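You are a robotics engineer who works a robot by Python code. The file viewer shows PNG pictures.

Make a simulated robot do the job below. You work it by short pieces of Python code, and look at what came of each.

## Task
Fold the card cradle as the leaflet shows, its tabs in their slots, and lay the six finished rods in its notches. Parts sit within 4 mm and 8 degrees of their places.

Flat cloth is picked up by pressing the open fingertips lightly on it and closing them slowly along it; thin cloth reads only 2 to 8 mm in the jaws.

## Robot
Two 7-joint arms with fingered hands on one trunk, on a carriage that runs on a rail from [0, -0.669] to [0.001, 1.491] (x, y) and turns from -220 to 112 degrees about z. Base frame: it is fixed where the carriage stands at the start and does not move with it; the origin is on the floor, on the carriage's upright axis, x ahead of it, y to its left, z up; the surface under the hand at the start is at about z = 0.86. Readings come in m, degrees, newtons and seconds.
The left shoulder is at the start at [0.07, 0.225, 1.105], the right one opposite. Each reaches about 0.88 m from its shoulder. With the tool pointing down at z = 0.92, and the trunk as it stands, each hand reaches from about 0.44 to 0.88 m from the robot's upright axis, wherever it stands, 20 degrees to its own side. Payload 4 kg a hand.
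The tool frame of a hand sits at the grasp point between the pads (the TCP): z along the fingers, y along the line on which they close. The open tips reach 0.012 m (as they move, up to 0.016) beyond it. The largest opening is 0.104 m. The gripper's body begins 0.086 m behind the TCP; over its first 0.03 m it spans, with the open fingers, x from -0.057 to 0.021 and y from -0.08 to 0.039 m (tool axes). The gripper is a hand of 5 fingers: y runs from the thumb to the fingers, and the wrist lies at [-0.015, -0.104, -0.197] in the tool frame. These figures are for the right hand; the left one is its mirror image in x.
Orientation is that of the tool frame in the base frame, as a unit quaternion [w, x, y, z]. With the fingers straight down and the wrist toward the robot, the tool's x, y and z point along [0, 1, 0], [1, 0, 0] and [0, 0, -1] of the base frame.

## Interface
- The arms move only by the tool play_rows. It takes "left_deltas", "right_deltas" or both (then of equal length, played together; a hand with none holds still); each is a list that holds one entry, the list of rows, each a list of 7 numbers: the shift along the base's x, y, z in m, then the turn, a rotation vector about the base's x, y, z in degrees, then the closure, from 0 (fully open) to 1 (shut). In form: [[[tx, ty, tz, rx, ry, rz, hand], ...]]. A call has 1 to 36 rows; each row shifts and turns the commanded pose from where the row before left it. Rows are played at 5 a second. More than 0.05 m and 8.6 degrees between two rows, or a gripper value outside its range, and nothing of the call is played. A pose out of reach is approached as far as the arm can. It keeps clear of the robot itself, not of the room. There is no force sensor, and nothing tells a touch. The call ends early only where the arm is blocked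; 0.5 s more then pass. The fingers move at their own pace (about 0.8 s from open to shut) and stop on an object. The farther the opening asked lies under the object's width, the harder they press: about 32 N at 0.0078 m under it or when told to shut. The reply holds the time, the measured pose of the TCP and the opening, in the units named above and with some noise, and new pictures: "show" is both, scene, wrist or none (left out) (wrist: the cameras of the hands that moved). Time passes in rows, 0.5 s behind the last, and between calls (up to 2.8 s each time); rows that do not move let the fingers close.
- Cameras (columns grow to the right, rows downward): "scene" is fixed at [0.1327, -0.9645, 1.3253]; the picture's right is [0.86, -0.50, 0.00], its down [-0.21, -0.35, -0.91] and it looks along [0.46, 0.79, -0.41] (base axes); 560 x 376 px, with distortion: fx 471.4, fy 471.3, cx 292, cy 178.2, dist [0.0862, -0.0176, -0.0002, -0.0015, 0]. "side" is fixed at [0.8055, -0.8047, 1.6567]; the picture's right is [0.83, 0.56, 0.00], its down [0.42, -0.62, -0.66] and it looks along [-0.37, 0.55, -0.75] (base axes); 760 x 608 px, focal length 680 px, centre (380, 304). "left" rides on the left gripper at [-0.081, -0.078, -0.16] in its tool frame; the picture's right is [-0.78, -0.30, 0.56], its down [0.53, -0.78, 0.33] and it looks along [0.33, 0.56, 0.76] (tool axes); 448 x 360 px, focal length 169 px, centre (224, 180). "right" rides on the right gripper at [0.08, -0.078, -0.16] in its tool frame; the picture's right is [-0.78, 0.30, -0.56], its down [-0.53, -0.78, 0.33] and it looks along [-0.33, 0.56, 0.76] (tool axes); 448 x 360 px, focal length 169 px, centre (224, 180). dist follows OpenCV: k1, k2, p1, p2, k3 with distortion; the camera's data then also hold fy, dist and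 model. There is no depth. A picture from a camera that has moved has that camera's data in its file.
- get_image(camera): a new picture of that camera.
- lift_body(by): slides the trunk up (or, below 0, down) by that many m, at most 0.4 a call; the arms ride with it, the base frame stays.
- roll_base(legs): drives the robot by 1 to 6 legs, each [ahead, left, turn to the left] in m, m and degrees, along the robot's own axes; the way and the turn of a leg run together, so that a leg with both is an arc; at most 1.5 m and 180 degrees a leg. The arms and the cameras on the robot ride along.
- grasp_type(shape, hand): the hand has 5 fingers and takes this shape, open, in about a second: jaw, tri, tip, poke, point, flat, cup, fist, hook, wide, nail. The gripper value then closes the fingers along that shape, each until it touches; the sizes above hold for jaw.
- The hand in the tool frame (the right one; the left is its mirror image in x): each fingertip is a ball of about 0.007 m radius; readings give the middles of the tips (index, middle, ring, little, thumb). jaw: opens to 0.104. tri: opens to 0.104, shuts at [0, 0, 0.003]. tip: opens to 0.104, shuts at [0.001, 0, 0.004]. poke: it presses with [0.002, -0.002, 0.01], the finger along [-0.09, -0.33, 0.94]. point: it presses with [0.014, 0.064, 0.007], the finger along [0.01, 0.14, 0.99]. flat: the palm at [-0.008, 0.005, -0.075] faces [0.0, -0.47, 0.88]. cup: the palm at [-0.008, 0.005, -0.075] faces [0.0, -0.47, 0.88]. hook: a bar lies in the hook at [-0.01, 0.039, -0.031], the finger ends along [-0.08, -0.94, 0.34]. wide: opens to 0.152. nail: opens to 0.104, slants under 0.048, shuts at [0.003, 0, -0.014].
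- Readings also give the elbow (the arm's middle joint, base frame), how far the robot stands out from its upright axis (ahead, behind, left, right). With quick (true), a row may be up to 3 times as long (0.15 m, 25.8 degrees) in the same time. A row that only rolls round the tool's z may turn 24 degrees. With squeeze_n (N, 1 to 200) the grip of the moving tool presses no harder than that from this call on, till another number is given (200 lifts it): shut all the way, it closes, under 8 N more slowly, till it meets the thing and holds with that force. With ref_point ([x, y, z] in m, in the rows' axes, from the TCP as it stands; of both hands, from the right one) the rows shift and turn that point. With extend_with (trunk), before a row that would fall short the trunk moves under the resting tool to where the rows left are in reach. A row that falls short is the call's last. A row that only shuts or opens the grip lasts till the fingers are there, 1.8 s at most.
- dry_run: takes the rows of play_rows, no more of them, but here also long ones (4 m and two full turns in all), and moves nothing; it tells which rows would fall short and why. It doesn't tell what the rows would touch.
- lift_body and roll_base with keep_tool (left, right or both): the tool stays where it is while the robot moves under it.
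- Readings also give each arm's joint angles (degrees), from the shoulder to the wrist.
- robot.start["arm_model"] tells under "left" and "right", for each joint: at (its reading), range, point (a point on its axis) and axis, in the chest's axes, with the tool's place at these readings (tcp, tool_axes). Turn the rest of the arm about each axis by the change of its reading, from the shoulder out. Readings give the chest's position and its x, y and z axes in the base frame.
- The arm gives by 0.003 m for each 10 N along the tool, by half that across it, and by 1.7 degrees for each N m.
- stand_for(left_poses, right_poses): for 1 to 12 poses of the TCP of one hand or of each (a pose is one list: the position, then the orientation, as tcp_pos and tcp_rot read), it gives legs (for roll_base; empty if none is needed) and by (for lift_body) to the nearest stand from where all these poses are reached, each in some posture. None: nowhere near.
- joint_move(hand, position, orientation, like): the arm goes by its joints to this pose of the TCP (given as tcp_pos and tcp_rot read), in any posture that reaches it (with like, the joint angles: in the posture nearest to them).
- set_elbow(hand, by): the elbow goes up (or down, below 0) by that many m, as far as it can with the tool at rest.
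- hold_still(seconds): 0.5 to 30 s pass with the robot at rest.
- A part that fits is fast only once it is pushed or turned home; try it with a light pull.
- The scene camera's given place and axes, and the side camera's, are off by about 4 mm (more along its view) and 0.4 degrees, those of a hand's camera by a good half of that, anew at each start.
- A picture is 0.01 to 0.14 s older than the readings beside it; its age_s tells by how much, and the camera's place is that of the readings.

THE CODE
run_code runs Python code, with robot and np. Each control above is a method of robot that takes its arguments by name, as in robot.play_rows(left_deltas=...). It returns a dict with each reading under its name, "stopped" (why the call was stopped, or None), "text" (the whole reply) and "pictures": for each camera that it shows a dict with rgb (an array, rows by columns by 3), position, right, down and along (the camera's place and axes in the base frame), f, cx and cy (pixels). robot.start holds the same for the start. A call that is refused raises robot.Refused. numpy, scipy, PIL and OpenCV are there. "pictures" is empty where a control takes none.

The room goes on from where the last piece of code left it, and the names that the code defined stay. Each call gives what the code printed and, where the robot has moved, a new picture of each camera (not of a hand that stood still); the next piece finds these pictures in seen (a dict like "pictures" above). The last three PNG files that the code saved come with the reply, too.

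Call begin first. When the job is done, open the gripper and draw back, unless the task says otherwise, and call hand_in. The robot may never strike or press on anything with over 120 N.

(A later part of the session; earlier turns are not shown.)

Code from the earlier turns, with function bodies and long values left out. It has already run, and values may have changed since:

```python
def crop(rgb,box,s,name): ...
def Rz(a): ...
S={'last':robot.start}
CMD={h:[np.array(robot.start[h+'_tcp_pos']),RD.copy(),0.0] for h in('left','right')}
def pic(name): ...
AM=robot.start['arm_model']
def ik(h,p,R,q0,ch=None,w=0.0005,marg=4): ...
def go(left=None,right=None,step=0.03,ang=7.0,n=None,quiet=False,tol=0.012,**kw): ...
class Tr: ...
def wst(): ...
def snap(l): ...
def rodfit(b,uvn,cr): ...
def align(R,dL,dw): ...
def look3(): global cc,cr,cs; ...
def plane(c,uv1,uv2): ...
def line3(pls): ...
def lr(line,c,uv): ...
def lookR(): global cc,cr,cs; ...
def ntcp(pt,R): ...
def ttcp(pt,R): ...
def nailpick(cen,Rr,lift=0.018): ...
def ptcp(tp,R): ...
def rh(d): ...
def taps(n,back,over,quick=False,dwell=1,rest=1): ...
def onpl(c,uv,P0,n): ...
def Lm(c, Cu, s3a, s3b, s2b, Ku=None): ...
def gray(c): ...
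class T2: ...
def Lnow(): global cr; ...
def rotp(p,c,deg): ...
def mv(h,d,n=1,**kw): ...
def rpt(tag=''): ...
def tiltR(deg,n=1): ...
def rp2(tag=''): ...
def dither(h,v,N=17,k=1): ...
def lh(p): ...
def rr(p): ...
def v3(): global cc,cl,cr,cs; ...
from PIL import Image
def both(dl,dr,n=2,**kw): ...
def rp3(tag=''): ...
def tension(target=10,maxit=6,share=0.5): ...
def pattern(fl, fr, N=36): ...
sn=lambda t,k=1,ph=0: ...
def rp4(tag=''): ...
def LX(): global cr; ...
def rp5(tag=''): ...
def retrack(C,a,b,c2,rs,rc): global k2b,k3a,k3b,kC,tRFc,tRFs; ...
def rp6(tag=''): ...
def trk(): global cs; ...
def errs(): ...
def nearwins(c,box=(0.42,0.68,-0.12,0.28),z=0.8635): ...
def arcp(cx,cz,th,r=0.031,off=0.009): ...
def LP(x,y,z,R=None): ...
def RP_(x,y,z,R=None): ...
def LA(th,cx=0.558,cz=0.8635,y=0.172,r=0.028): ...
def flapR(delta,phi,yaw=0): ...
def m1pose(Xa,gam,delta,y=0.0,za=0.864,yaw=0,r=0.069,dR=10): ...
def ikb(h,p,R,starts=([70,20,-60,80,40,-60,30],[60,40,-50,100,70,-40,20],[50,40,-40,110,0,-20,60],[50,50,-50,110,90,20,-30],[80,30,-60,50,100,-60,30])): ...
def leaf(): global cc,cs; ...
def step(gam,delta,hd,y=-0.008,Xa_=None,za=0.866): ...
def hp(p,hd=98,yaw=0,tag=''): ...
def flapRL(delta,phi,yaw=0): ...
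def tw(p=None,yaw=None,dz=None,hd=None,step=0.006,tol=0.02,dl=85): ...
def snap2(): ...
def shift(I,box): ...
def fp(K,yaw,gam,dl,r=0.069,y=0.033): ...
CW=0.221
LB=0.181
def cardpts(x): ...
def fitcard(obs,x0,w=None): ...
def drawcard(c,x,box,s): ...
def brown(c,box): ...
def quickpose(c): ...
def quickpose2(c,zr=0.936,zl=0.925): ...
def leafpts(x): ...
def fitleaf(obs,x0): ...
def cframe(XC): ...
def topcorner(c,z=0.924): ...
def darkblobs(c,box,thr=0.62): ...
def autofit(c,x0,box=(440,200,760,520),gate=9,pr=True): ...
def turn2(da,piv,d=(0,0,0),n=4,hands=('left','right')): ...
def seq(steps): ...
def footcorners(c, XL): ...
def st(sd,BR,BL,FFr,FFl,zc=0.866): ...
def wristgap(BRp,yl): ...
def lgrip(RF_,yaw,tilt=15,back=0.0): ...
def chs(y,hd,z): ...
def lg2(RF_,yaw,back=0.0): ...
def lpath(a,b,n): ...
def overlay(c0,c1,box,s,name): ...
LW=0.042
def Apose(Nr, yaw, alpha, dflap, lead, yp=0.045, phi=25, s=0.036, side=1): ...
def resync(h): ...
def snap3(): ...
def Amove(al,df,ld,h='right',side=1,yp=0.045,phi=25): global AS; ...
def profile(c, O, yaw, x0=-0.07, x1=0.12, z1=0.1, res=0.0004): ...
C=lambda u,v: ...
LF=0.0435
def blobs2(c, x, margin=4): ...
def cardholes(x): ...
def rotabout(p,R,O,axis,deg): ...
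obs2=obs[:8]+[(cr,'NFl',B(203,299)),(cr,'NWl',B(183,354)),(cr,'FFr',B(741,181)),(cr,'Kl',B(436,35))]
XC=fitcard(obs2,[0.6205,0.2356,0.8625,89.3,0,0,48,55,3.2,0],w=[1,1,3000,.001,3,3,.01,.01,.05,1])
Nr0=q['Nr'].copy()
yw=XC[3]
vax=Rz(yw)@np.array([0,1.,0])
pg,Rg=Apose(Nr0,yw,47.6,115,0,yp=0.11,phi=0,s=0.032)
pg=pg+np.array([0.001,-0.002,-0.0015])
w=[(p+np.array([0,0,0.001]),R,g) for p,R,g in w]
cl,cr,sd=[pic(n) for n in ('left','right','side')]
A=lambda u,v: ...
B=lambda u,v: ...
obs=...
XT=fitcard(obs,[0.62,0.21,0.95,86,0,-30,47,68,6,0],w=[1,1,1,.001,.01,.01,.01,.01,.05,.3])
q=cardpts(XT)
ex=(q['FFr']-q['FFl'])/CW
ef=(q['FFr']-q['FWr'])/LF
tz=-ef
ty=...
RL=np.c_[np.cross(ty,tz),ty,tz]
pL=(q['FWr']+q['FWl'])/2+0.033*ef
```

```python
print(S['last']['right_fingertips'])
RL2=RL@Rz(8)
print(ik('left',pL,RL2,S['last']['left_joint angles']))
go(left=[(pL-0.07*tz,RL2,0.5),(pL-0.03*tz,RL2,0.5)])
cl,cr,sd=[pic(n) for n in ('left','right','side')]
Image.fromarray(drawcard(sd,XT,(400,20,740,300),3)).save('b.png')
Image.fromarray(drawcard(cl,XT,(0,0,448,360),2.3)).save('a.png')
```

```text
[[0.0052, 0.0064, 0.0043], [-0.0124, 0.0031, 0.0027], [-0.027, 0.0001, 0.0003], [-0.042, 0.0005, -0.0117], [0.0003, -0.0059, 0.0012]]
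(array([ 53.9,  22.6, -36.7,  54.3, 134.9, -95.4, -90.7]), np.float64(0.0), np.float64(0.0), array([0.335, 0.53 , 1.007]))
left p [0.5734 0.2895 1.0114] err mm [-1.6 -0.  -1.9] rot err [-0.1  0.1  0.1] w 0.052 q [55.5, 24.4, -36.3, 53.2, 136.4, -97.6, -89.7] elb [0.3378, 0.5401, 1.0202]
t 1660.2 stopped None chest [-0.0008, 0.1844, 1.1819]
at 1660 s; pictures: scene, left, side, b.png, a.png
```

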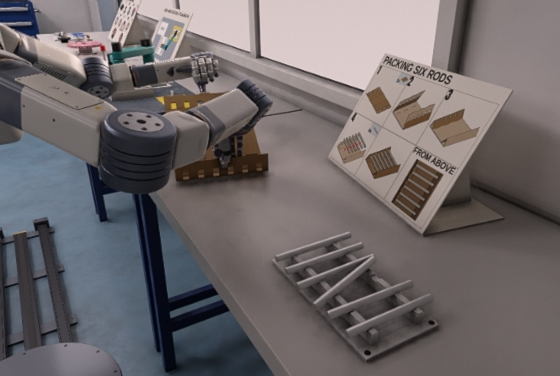

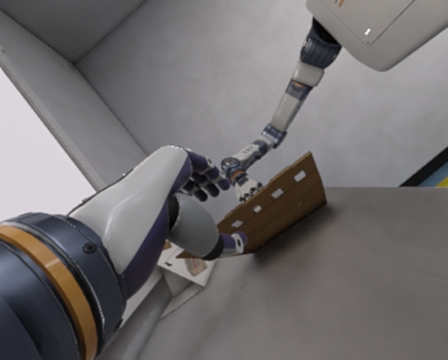

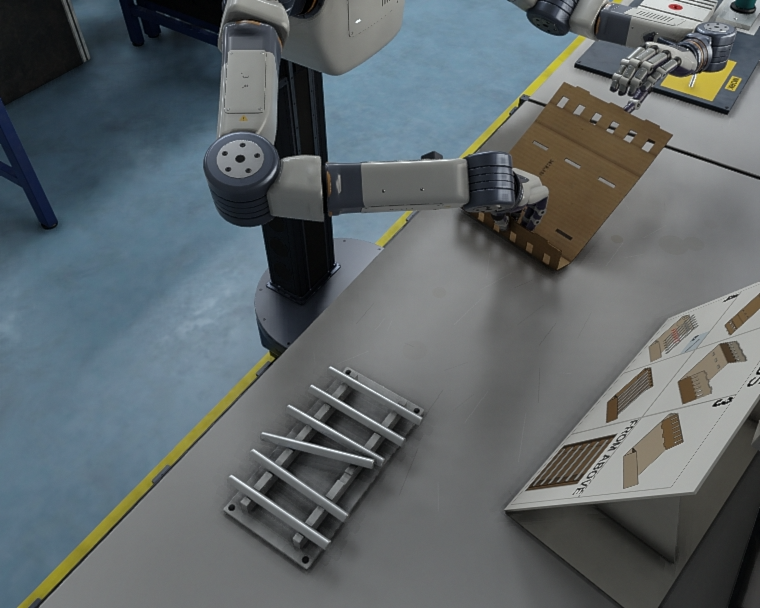

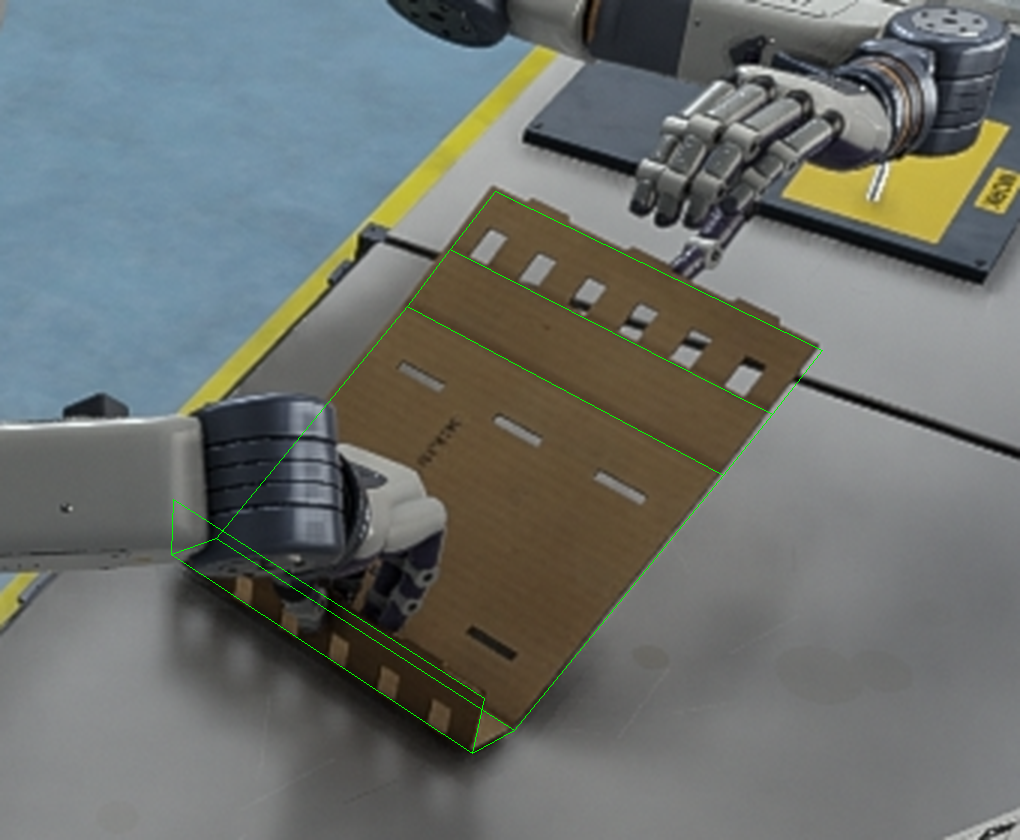

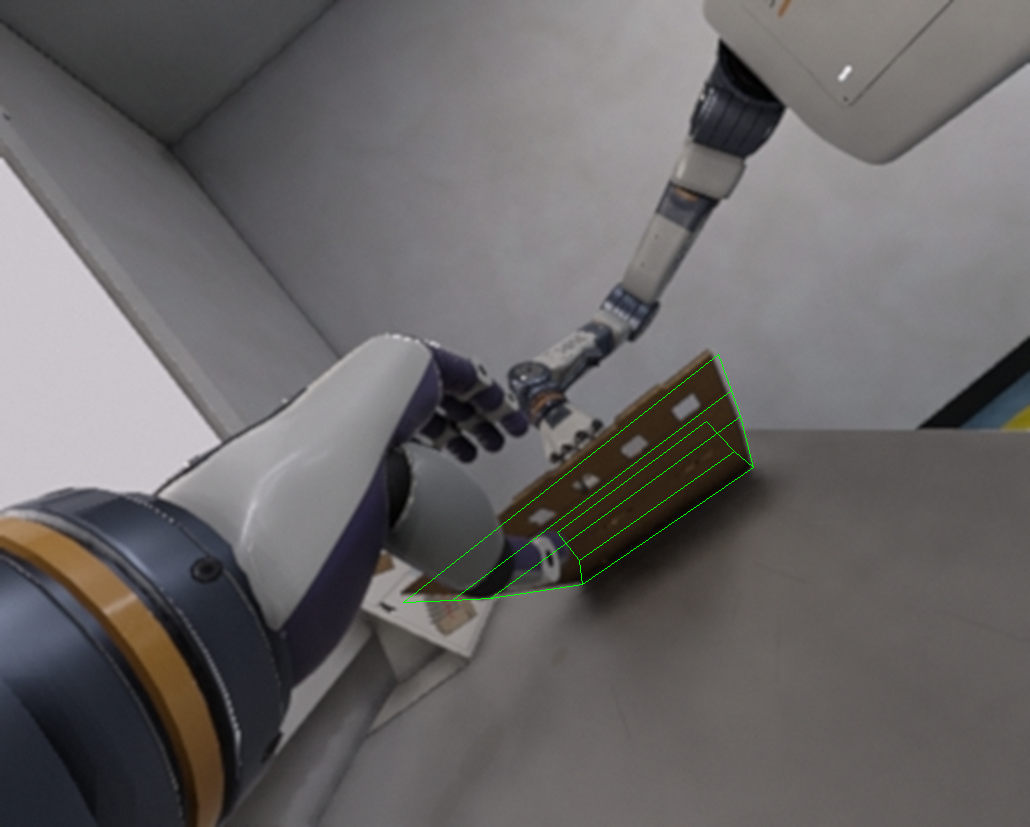

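```python
qT=cardpts(XT); NrT=qT['Nr'].copy(); ywT=XT[3]; uT=Rz(ywT)@np.array([1.,0,0]); vT=Rz(ywT)@np.array([0,1.,0]); zz=np.array([0,0,1.])
pR0,RR0=CMD['right'][0].copy(),CMD['right'][1].copy()
def Lpose(tilt,al,df,s=0.033,tw=8):
    t,a_,d=np.radians([tilt,al,df])
    p=NrT+vT*CW/2+LB*(np.cos(t)*uT+np.sin(t)*zz)+LW*(np.cos(a_)*uT+np.sin(a_)*zz)+s*(np.cos(d)*uT+np.sin(d)*zz)
    return p,flapR(df,0,ywT+180)[0]@Rz(tw)
def Rpose(tilt): return rotabout(pR0,RR0,NrT,vT,30.5-tilt)
print(Lpose(30.5,34.3,34.3)[0],pL)
ql=S['last']['left_joint angles']; qr=S['last']['right_joint angles']
for k in [(30.5,34.3,34.3),(20,38,45),(10,42,58),(0,45,70),(0,60,100),(0,70,125),(0,75,145),(0,80,155)]:
    r=ik('left',*Lpose(*k),ql); ql=r[0]; r2=ik('right',*Rpose(k[0]),qr); qr=r2[0]; print(k,r,r2[1:])
print(AM['left']['range'])
```

```text
[0.56935804 0.26537655 0.99657029] [0.56920274 0.26541264 0.99644677]
(30.5, 34.3, 34.3) (array([ 54.1,  22.7, -37.1,  54.2, 135.2, -95.3, -90.9]), np.float64(0.0), np.float64(0.0), array([0.335, 0.531, 1.008])) (np.float64(0.0), np.float64(0.0), array([ 0.259, -0.307,  1.087]))
(20, 38, 45) (array([ 56.2,  24.7, -41.1,  56.1, 128.7, -94.3, -89.9]), np.float64(0.0), np.float64(0.0), array([0.338, 0.541, 1.02 ])) (np.float64(0.0), np.float64(0.0), array([ 0.287, -0.29 ,  1.101]))
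(10, 42, 58) (array([ 58.5,  26.2, -46.2,  60.5, 120.3, -91.6, -86.5]), np.float64(0.0), np.float64(0.0), array([0.341, 0.548, 1.031])) (np.float64(0.0), np.float64(0.0), array([ 0.316, -0.266,  1.114]))
(0, 45, 70) (array([ 60.4,  26.3, -51.5,  64.6, 111.9, -88.7, -82.5]), np.float64(0.0), np.float64(0.0), array([0.345, 0.547, 1.039])) (np.float64(0.0), np.float64(0.0), array([ 0.343, -0.237,  1.127]))
(0, 60, 100) (array([ 70.9,  20.9, -64.2,  73.8,  92.2, -91.1, -62.1]), np.float64(0.0), np.float64(0.0), array([0.377, 0.515, 1.084])) (np.float64(0.0), np.float64(0.0), array([ 0.343, -0.237,  1.127]))
(0, 70, 125) (array([ 77.9,  10.1, -76.3,  71.5,  79.6, -99. , -50.6]), np.float64(0.0), np.float64(0.0), array([0.4  , 0.451, 1.116])) (np.float64(0.0), np.float64(0.0), array([ 0.343, -0.237,  1.127]))
(0, 75, 145) (array([  80.5,   -0.9,  -86.6,   63.7,   71.9, -106.1,  -46.2]), np.float64(0.0), np.float64(0.0), array([0.404, 0.386, 1.127])) (np.float64(0.0), np.float64(0.0), array([ 0.343, -0.237,  1.127]))
(0, 80, 155) (array([  80.7,   -7.2,  -92. ,   57.4,   68.5, -109.4,  -45.7]), np.float64(0.0), np.float64(0.0), array([0.399, 0.348, 1.127])) (np.float64(0.0), np.float64(0.0), array([ 0.343, -0.237,  1.127]))
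[[-66.0, 170.0], [-23.0, 147.0], [-147.0, 147.0], [2.0, 144.0], [-164.0, 164.0], [-115.0, 115.0], [-172.0, 172.0]]
at 1660 s; pictures: none, as the robot has not moved
```

```python
p,R=Lpose(30.5,34.3,34.3); off=np.array([0.0015,0,0.003])
go(left=[(p+off,R,0.5),(p+off,R,0.85),(p+off,R,1.0),(p+off,R,1.0)])
print(S['last']['left_fingertips'])
ks=[(27,35,38),(23.5,36.5,42),(20,38,46),(15,40,52),(10,42,58),(5,43.5,64),(0,45,70)]
go(left=[(Lpose(*k)[0]+off,Lpose(*k)[1],1.0) for k in ks],right=[Rpose(k[0])+(1.0,) for k in ks],step=0.05,ang=8.5)
cl,cr,sd=[pic(n) for n in ('left','right','side')]
crop(sd['rgb'],(400,40,740,300),3,'b.png'); crop(cr['rgb'],(60,20,400,300),3,'a.png'); crop(cl['rgb'],(100,40,440,320),3,'c.png')
```

```text
left p [0.5699 0.2648 0.9994] err mm [-1.  -0.6 -0.2] rot err [-0.3  0.1  0.1] w 0.0064 q [54.3, 23.4, -38.4, 55.1, 136.6, -94.3, -90.8] elb [0.3369, 0.536, 1.0079]
t 1663.0 stopped None chest [-0.0009, 0.1846, 1.181]
[[-0.0055, 0.0094, 0.0034], [0.012, 0.0081, 0.0016], [0.0284, 0.0073, 0.0013], [0.0426, 0.008, -0.0117], [-0.0018, -0.0018, -0.0009]]
left p [0.5712 0.2697 0.9261] err mm [-0.6  0.4 -0. ] rot err [-0.2 -0.  -0.1] w 0.0052 q [61.6, 27.1, -53.6, 64.9, 113.9, -87.8, -82.6] elb [0.3476, 0.5531, 1.043]
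right p [0.5141 0.0372 0.9186] err mm [-2.9  0.8  1.1] rot err [-0.4 -0.4 -0.2] w 0.0 q [78.4, 39.0, -80.8, 92.5, 95.5, -81.6, -34.2] elb [0.3436, -0.2348, 1.1288]
t 1665.0 stopped None chest [-0.0008, 0.1861, 1.1825]
at 1665 s; pictures: scene, right, left, side, b.png, a.png, c.png
```

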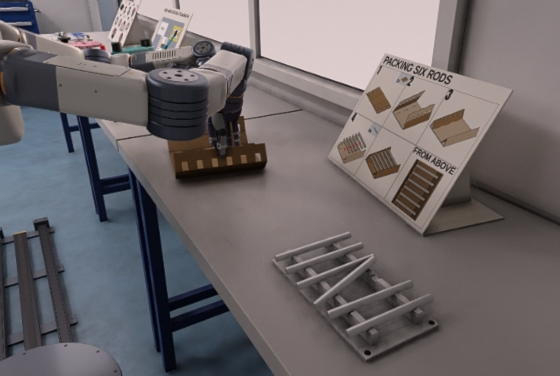

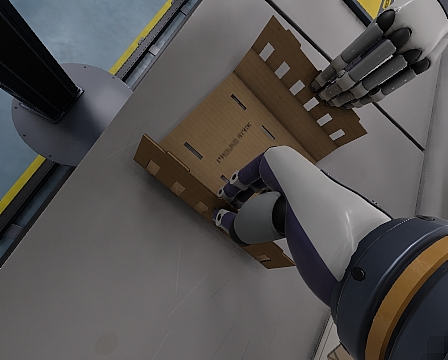

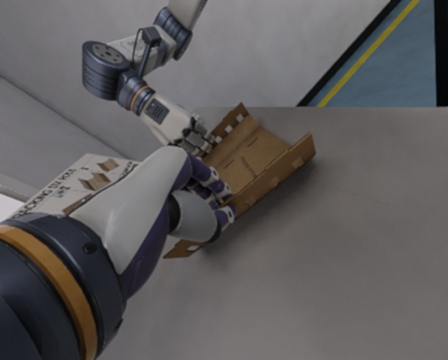

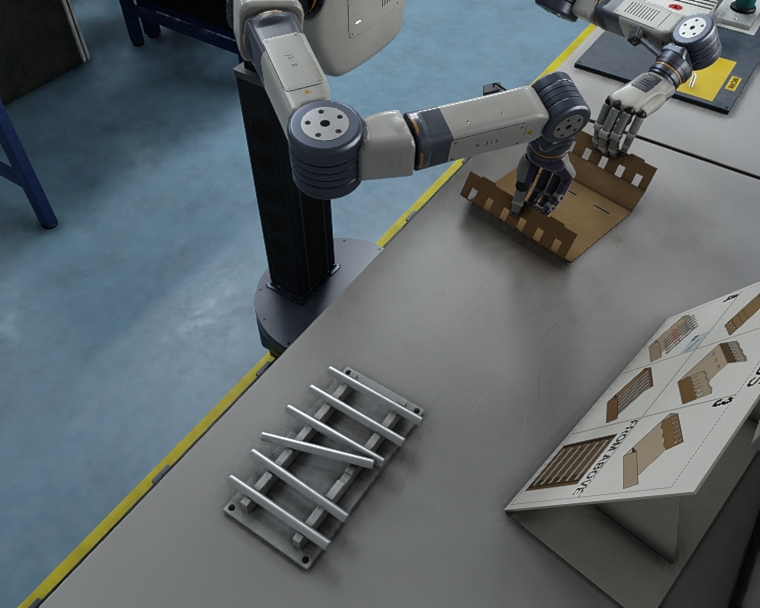

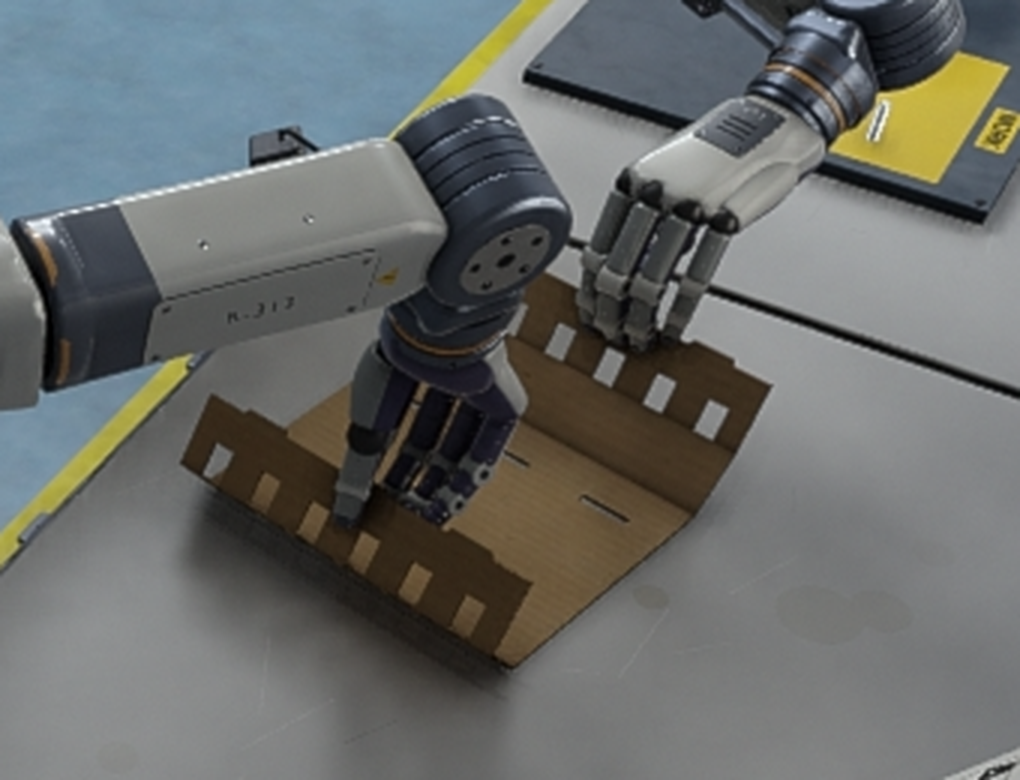

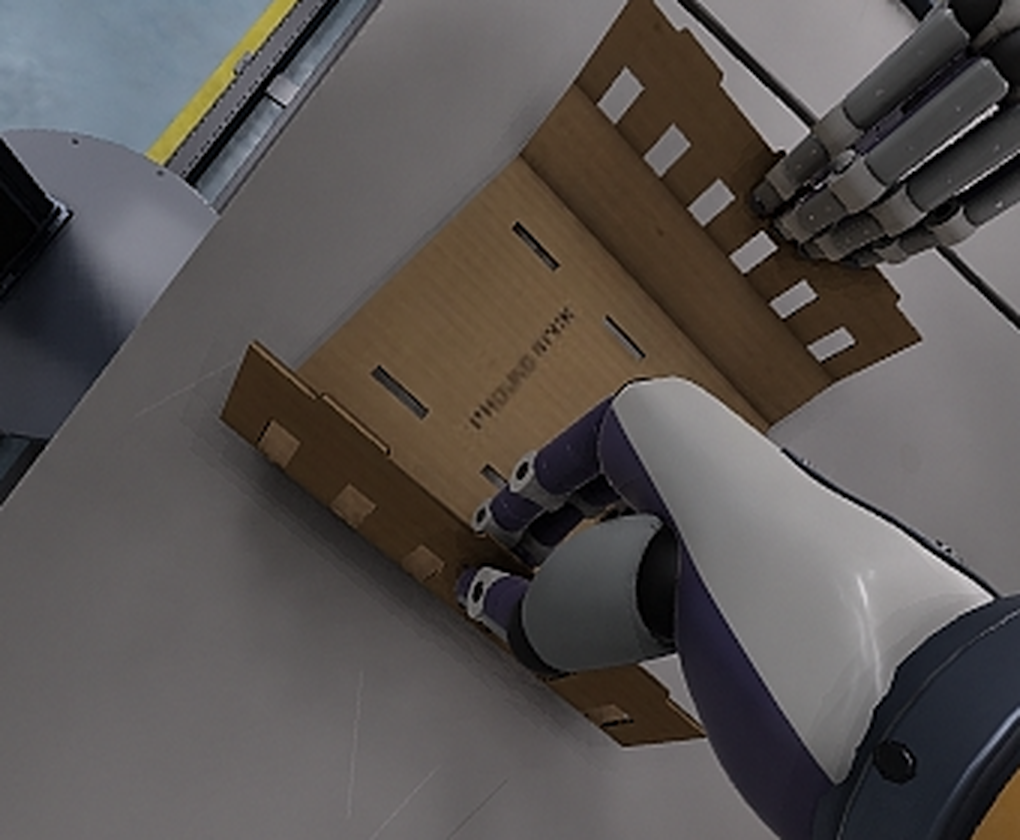

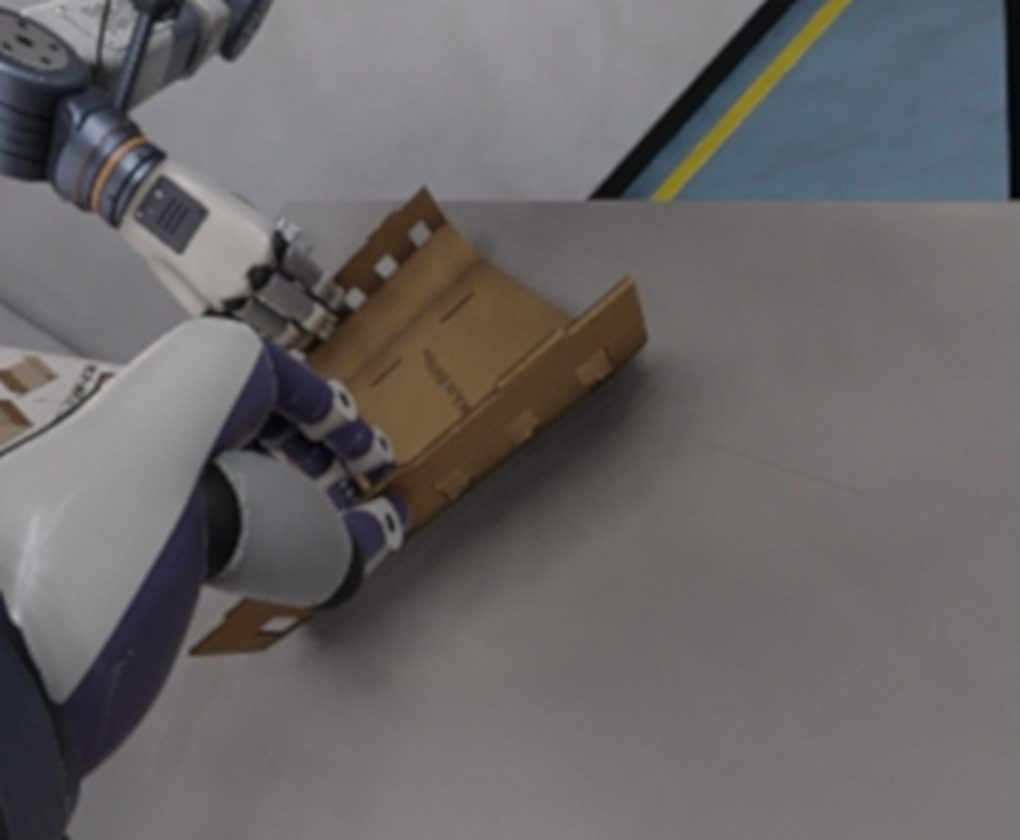

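```python
ks=[(0,50,76),(0,56,83),(0,62,90),(0,68,97),(0,73,104),(0,77,111),(0,80,118),(0,80,125)]
go(left=[(Lpose(*k)[0]+off,Lpose(*k)[1],1.0) for k in ks],step=0.05,ang=8.5)
cl,cr,sd=[pic(n) for n in ('left','right','side')]
crop(sd['rgb'],(400,40,740,300),3,'b.png'); crop(cr['rgb'],(60,20,400,300),3,'a.png'); crop(cl['rgb'],(100,40,440,320),3,'c.png')
```

```text
left p [0.557  0.2185 0.9325] err mm [-2.4  0.3 -1.3] rot err [-0.3 -0.1  0.2] w 0.0041 q [80.0, 9.8, -79.2, 71.8, 82.4, -97.1, -49.2] elb [0.4038, 0.4519, 1.1287]
t 1667.1 stopped None chest [-0.001, 0.1855, 1.1836]
at 1667 s; pictures: scene, left, side, b.png, a.png, c.png
```

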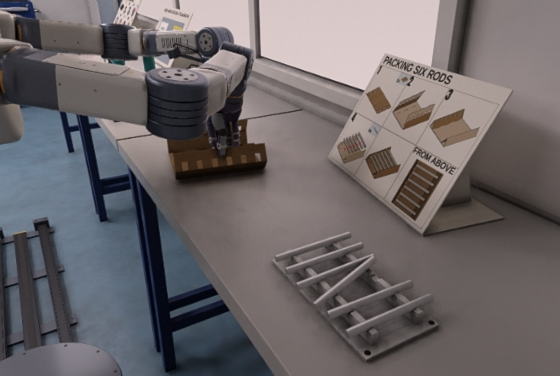

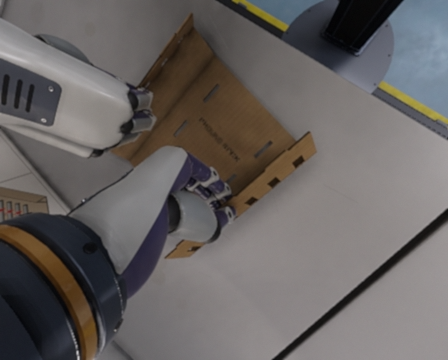

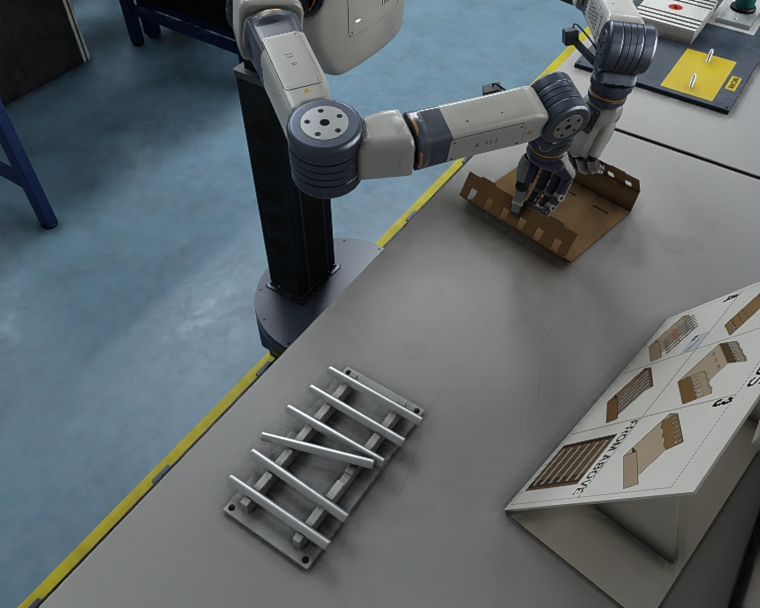

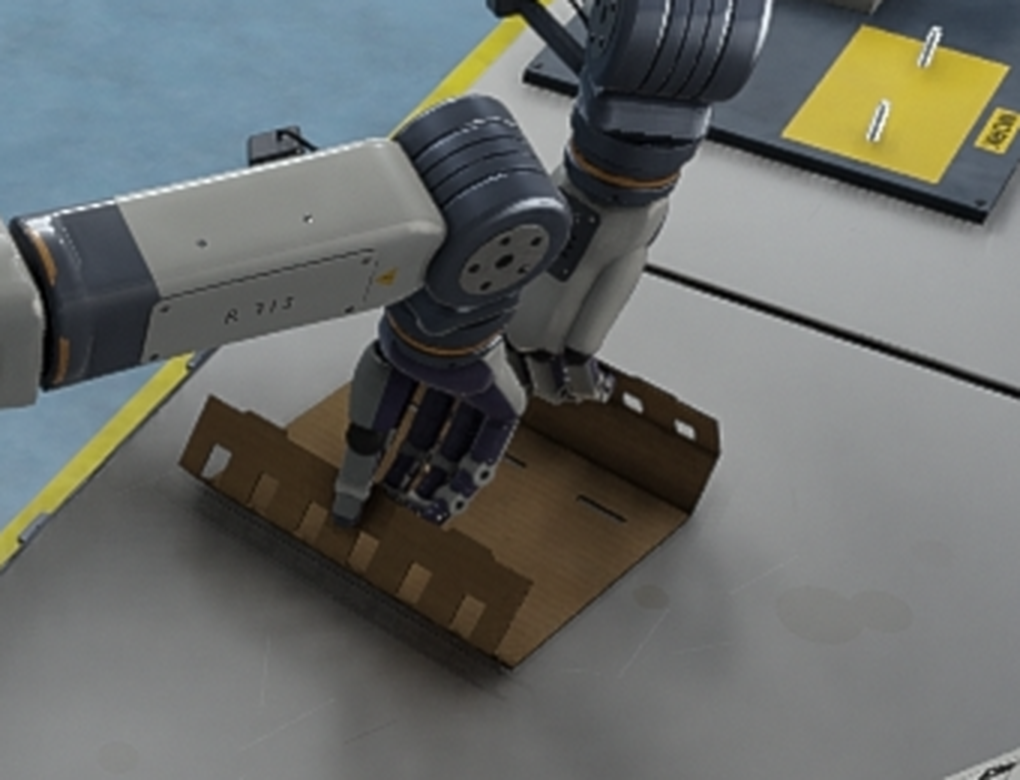

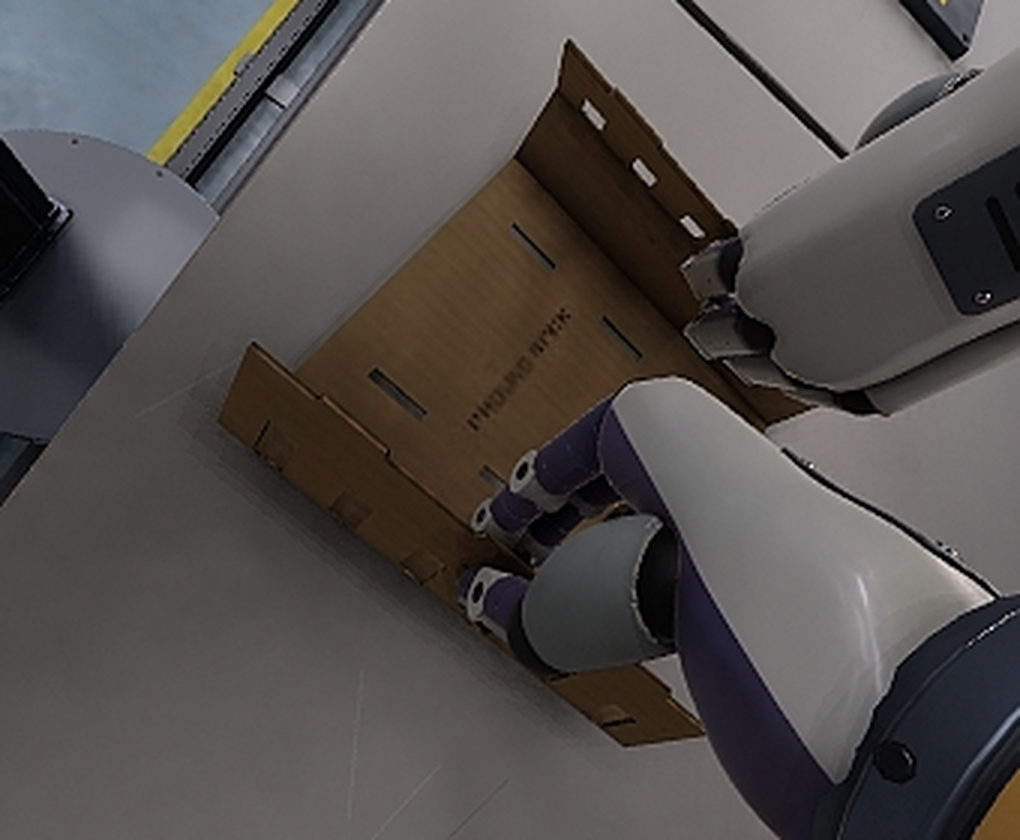

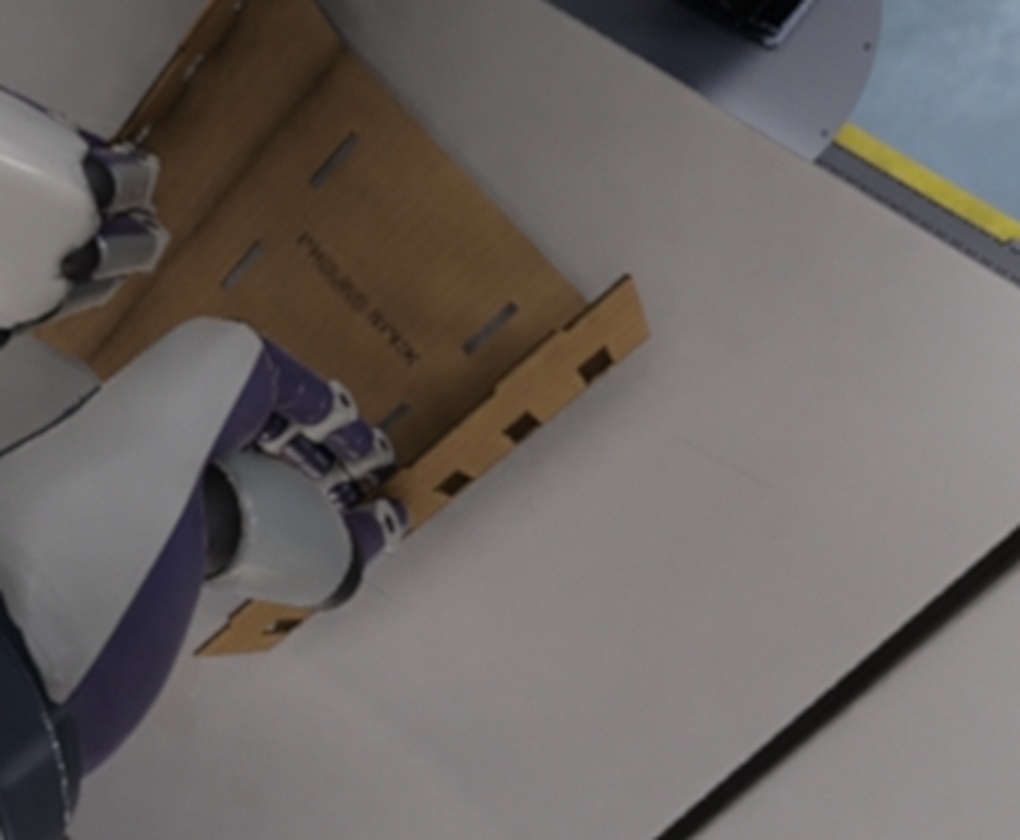

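```python
ks=[(0,76,130),(0,71,135),(0,66,140),(0,64,143)]
go(left=[(Lpose(*k)[0]+off,Lpose(*k)[1],1.0) for k in ks],step=0.05,ang=8.5)
cl,cr,sd=[pic(n) for n in ('left','right','side')]
crop(sd['rgb'],(400,40,740,300),3,'b.png'); crop(cr['rgb'],(60,20,400,300),3,'a.png'); crop(cl['rgb'],(60,0,400,280),3,'c.png')
```

```text
left p [0.5592 0.2216 0.9223] err mm [-1.1 -0.2 -0.8] rot err [ 0.  -0.2  0.1] w 0.0046 q [81.8, 1.4, -88.1, 65.6, 75.1, -103.7, -45.9] elb [0.4068, 0.3996, 1.1343]
t 1668.5 stopped None chest [-0.0009, 0.1855, 1.1835]
at 1669 s; pictures: scene, left, side, b.png, a.png, c.png
```

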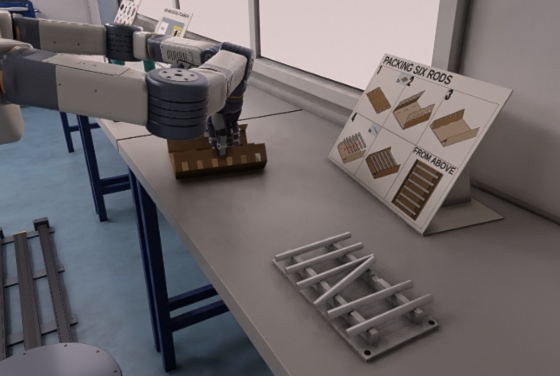

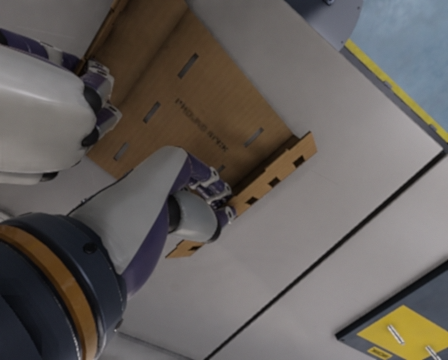

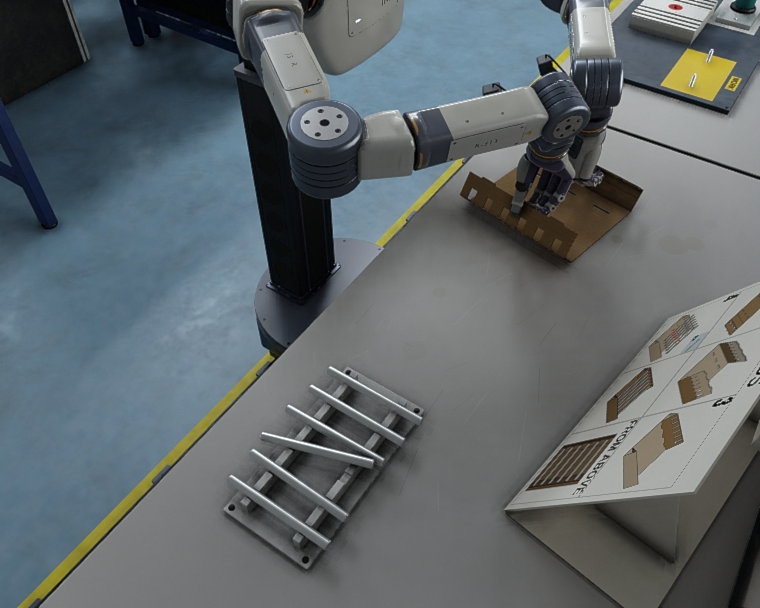

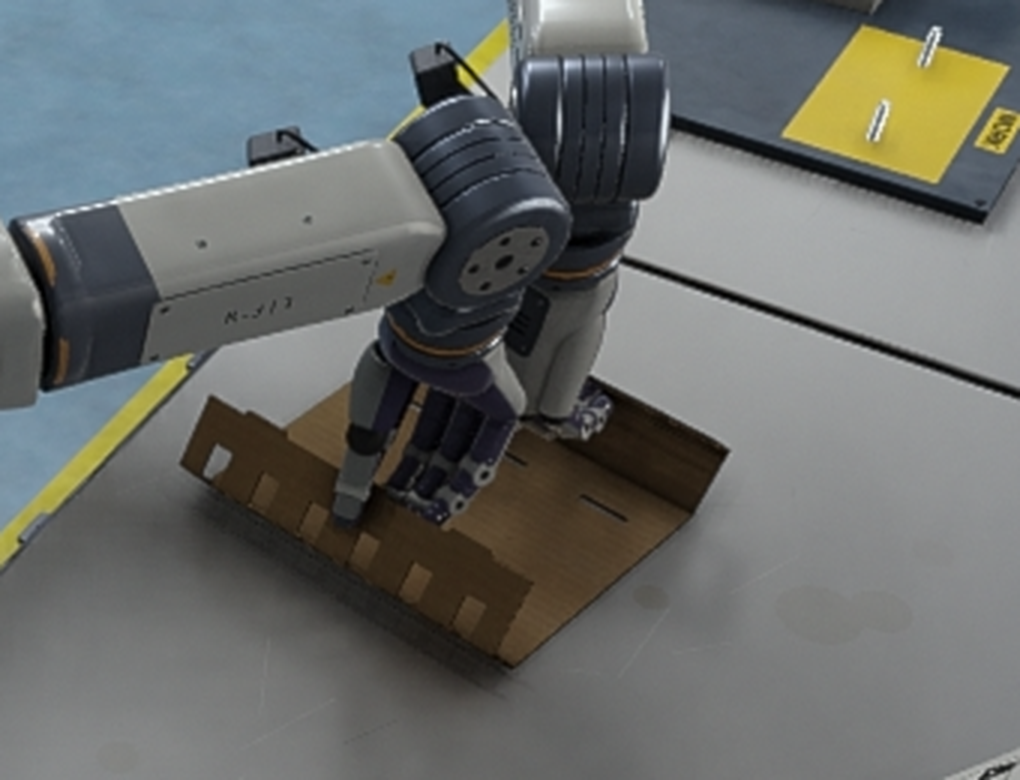

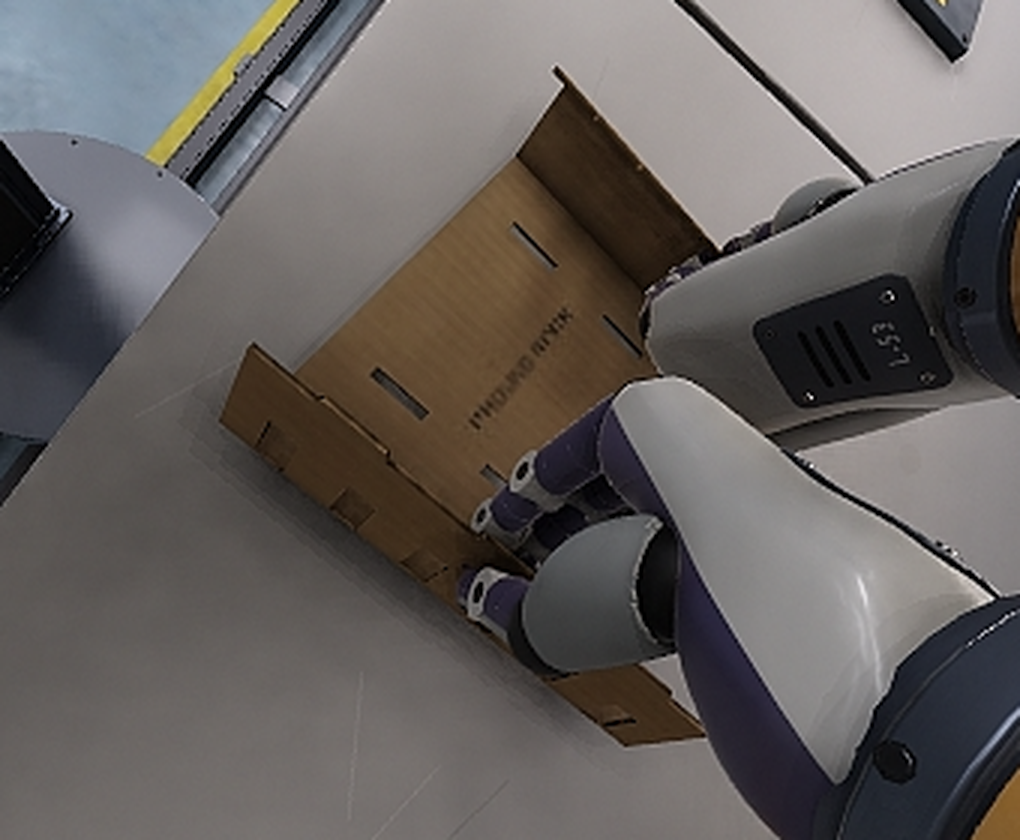

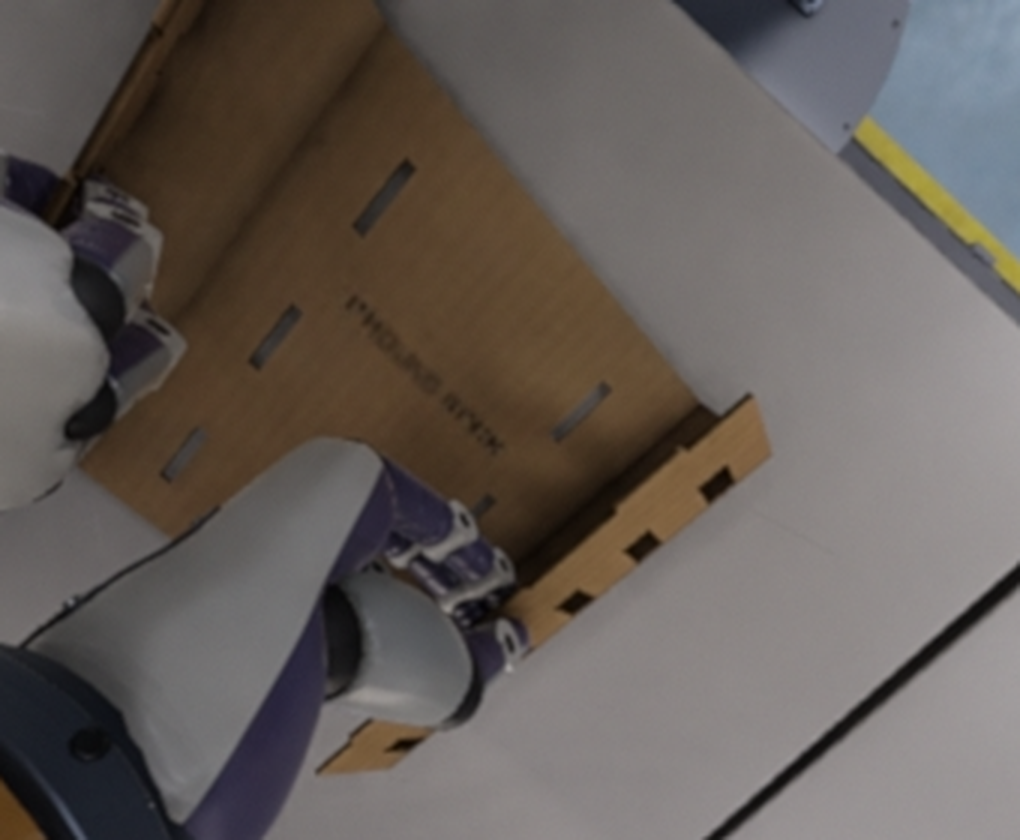

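```python
ks=[(0,61,137),(0,58,131),(0,55,125),(0,52,120)]
go(left=[(Lpose(*k)[0]+off,Lpose(*k)[1],1.0) for k in ks],step=0.05,ang=8.5,quiet=True)
Cc=NrT+vT*CW/2+uT*LB/2
wl=[];wr=[]
for t in (4,8,12):
    d=np.array([-0.01*t/12,0.02*t/12,0.001])
    p,R=rotabout(CMD['left'][0],CMD['left'][1],Cc,zz,t); wl.append((p+d,R,1.0))
    p,R=rotabout(CMD['right'][0],CMD['right'][1],Cc,zz,t); wr.append((p+d,R,1.0))
go(left=wl,right=wr)
def openlift(h,g,d):
    p,R,_=CMD[h]; return [(p,R,g),(p,R,g),(p,R,g),(p-d*R[:,2],R,g)]
go(left=openlift('left',0.7,0.05),right=openlift('right',0.7,0.05))
cl,cr,sd=[pic(n) for n in ('left','right','side')]
crop(sd['rgb'],(400,40,740,300),3,'b.png'); crop(cr['rgb'],(60,20,400,300),3,'a.png'); crop(cl['rgb'],(60,0,400,280),3,'c.png')
```

```text
left p [0.5317 0.2616 0.9287] err mm [-1.9 -0.1  0.6] rot err [-0.1 -0.1  0.4] w 0.005 q [76.3, 21.0, -75.7, 83.8, 83.7, -94.2, -37.3] elb [0.3859, 0.5128, 1.1118]
right p [0.5279 0.0573 0.9197] err mm [-1.4  3.2  1.2] rot err [ 0.2 -0.2 -0.2] w 0.0 q [78.4, 33.6, -80.6, 86.6, 97.0, -85.0, -46.4] elb [0.3621, -0.2113, 1.126]
t 1670.9 stopped None chest [-0.0003, 0.185, 1.1832]
left p [0.5307 0.2379 0.9707] err mm [-2.2  1.2 -0.7] rot err [ 0.1 -0.2 -0. ] w 0.0299 q [81.0, 17.3, -75.0, 82.0, 86.9, -97.3, -34.7] elb [0.3955, 0.4932, 1.1366]
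right p [0.5304 0.074  0.9661] err mm [-1.3  2.3  0.9] rot err [ 0.2 -0.2 -0.2] w 0.0314 q [83.9, 31.2, -80.6, 85.9, 100.9, -87.8, -43.6] elb [0.372, -0.1964, 1.1539]
t 1673.3 stopped None chest [0.0002, 0.1845, 1.182]
at 1673 s; pictures: scene, right, left, side, b.png, a.png, c.png
```

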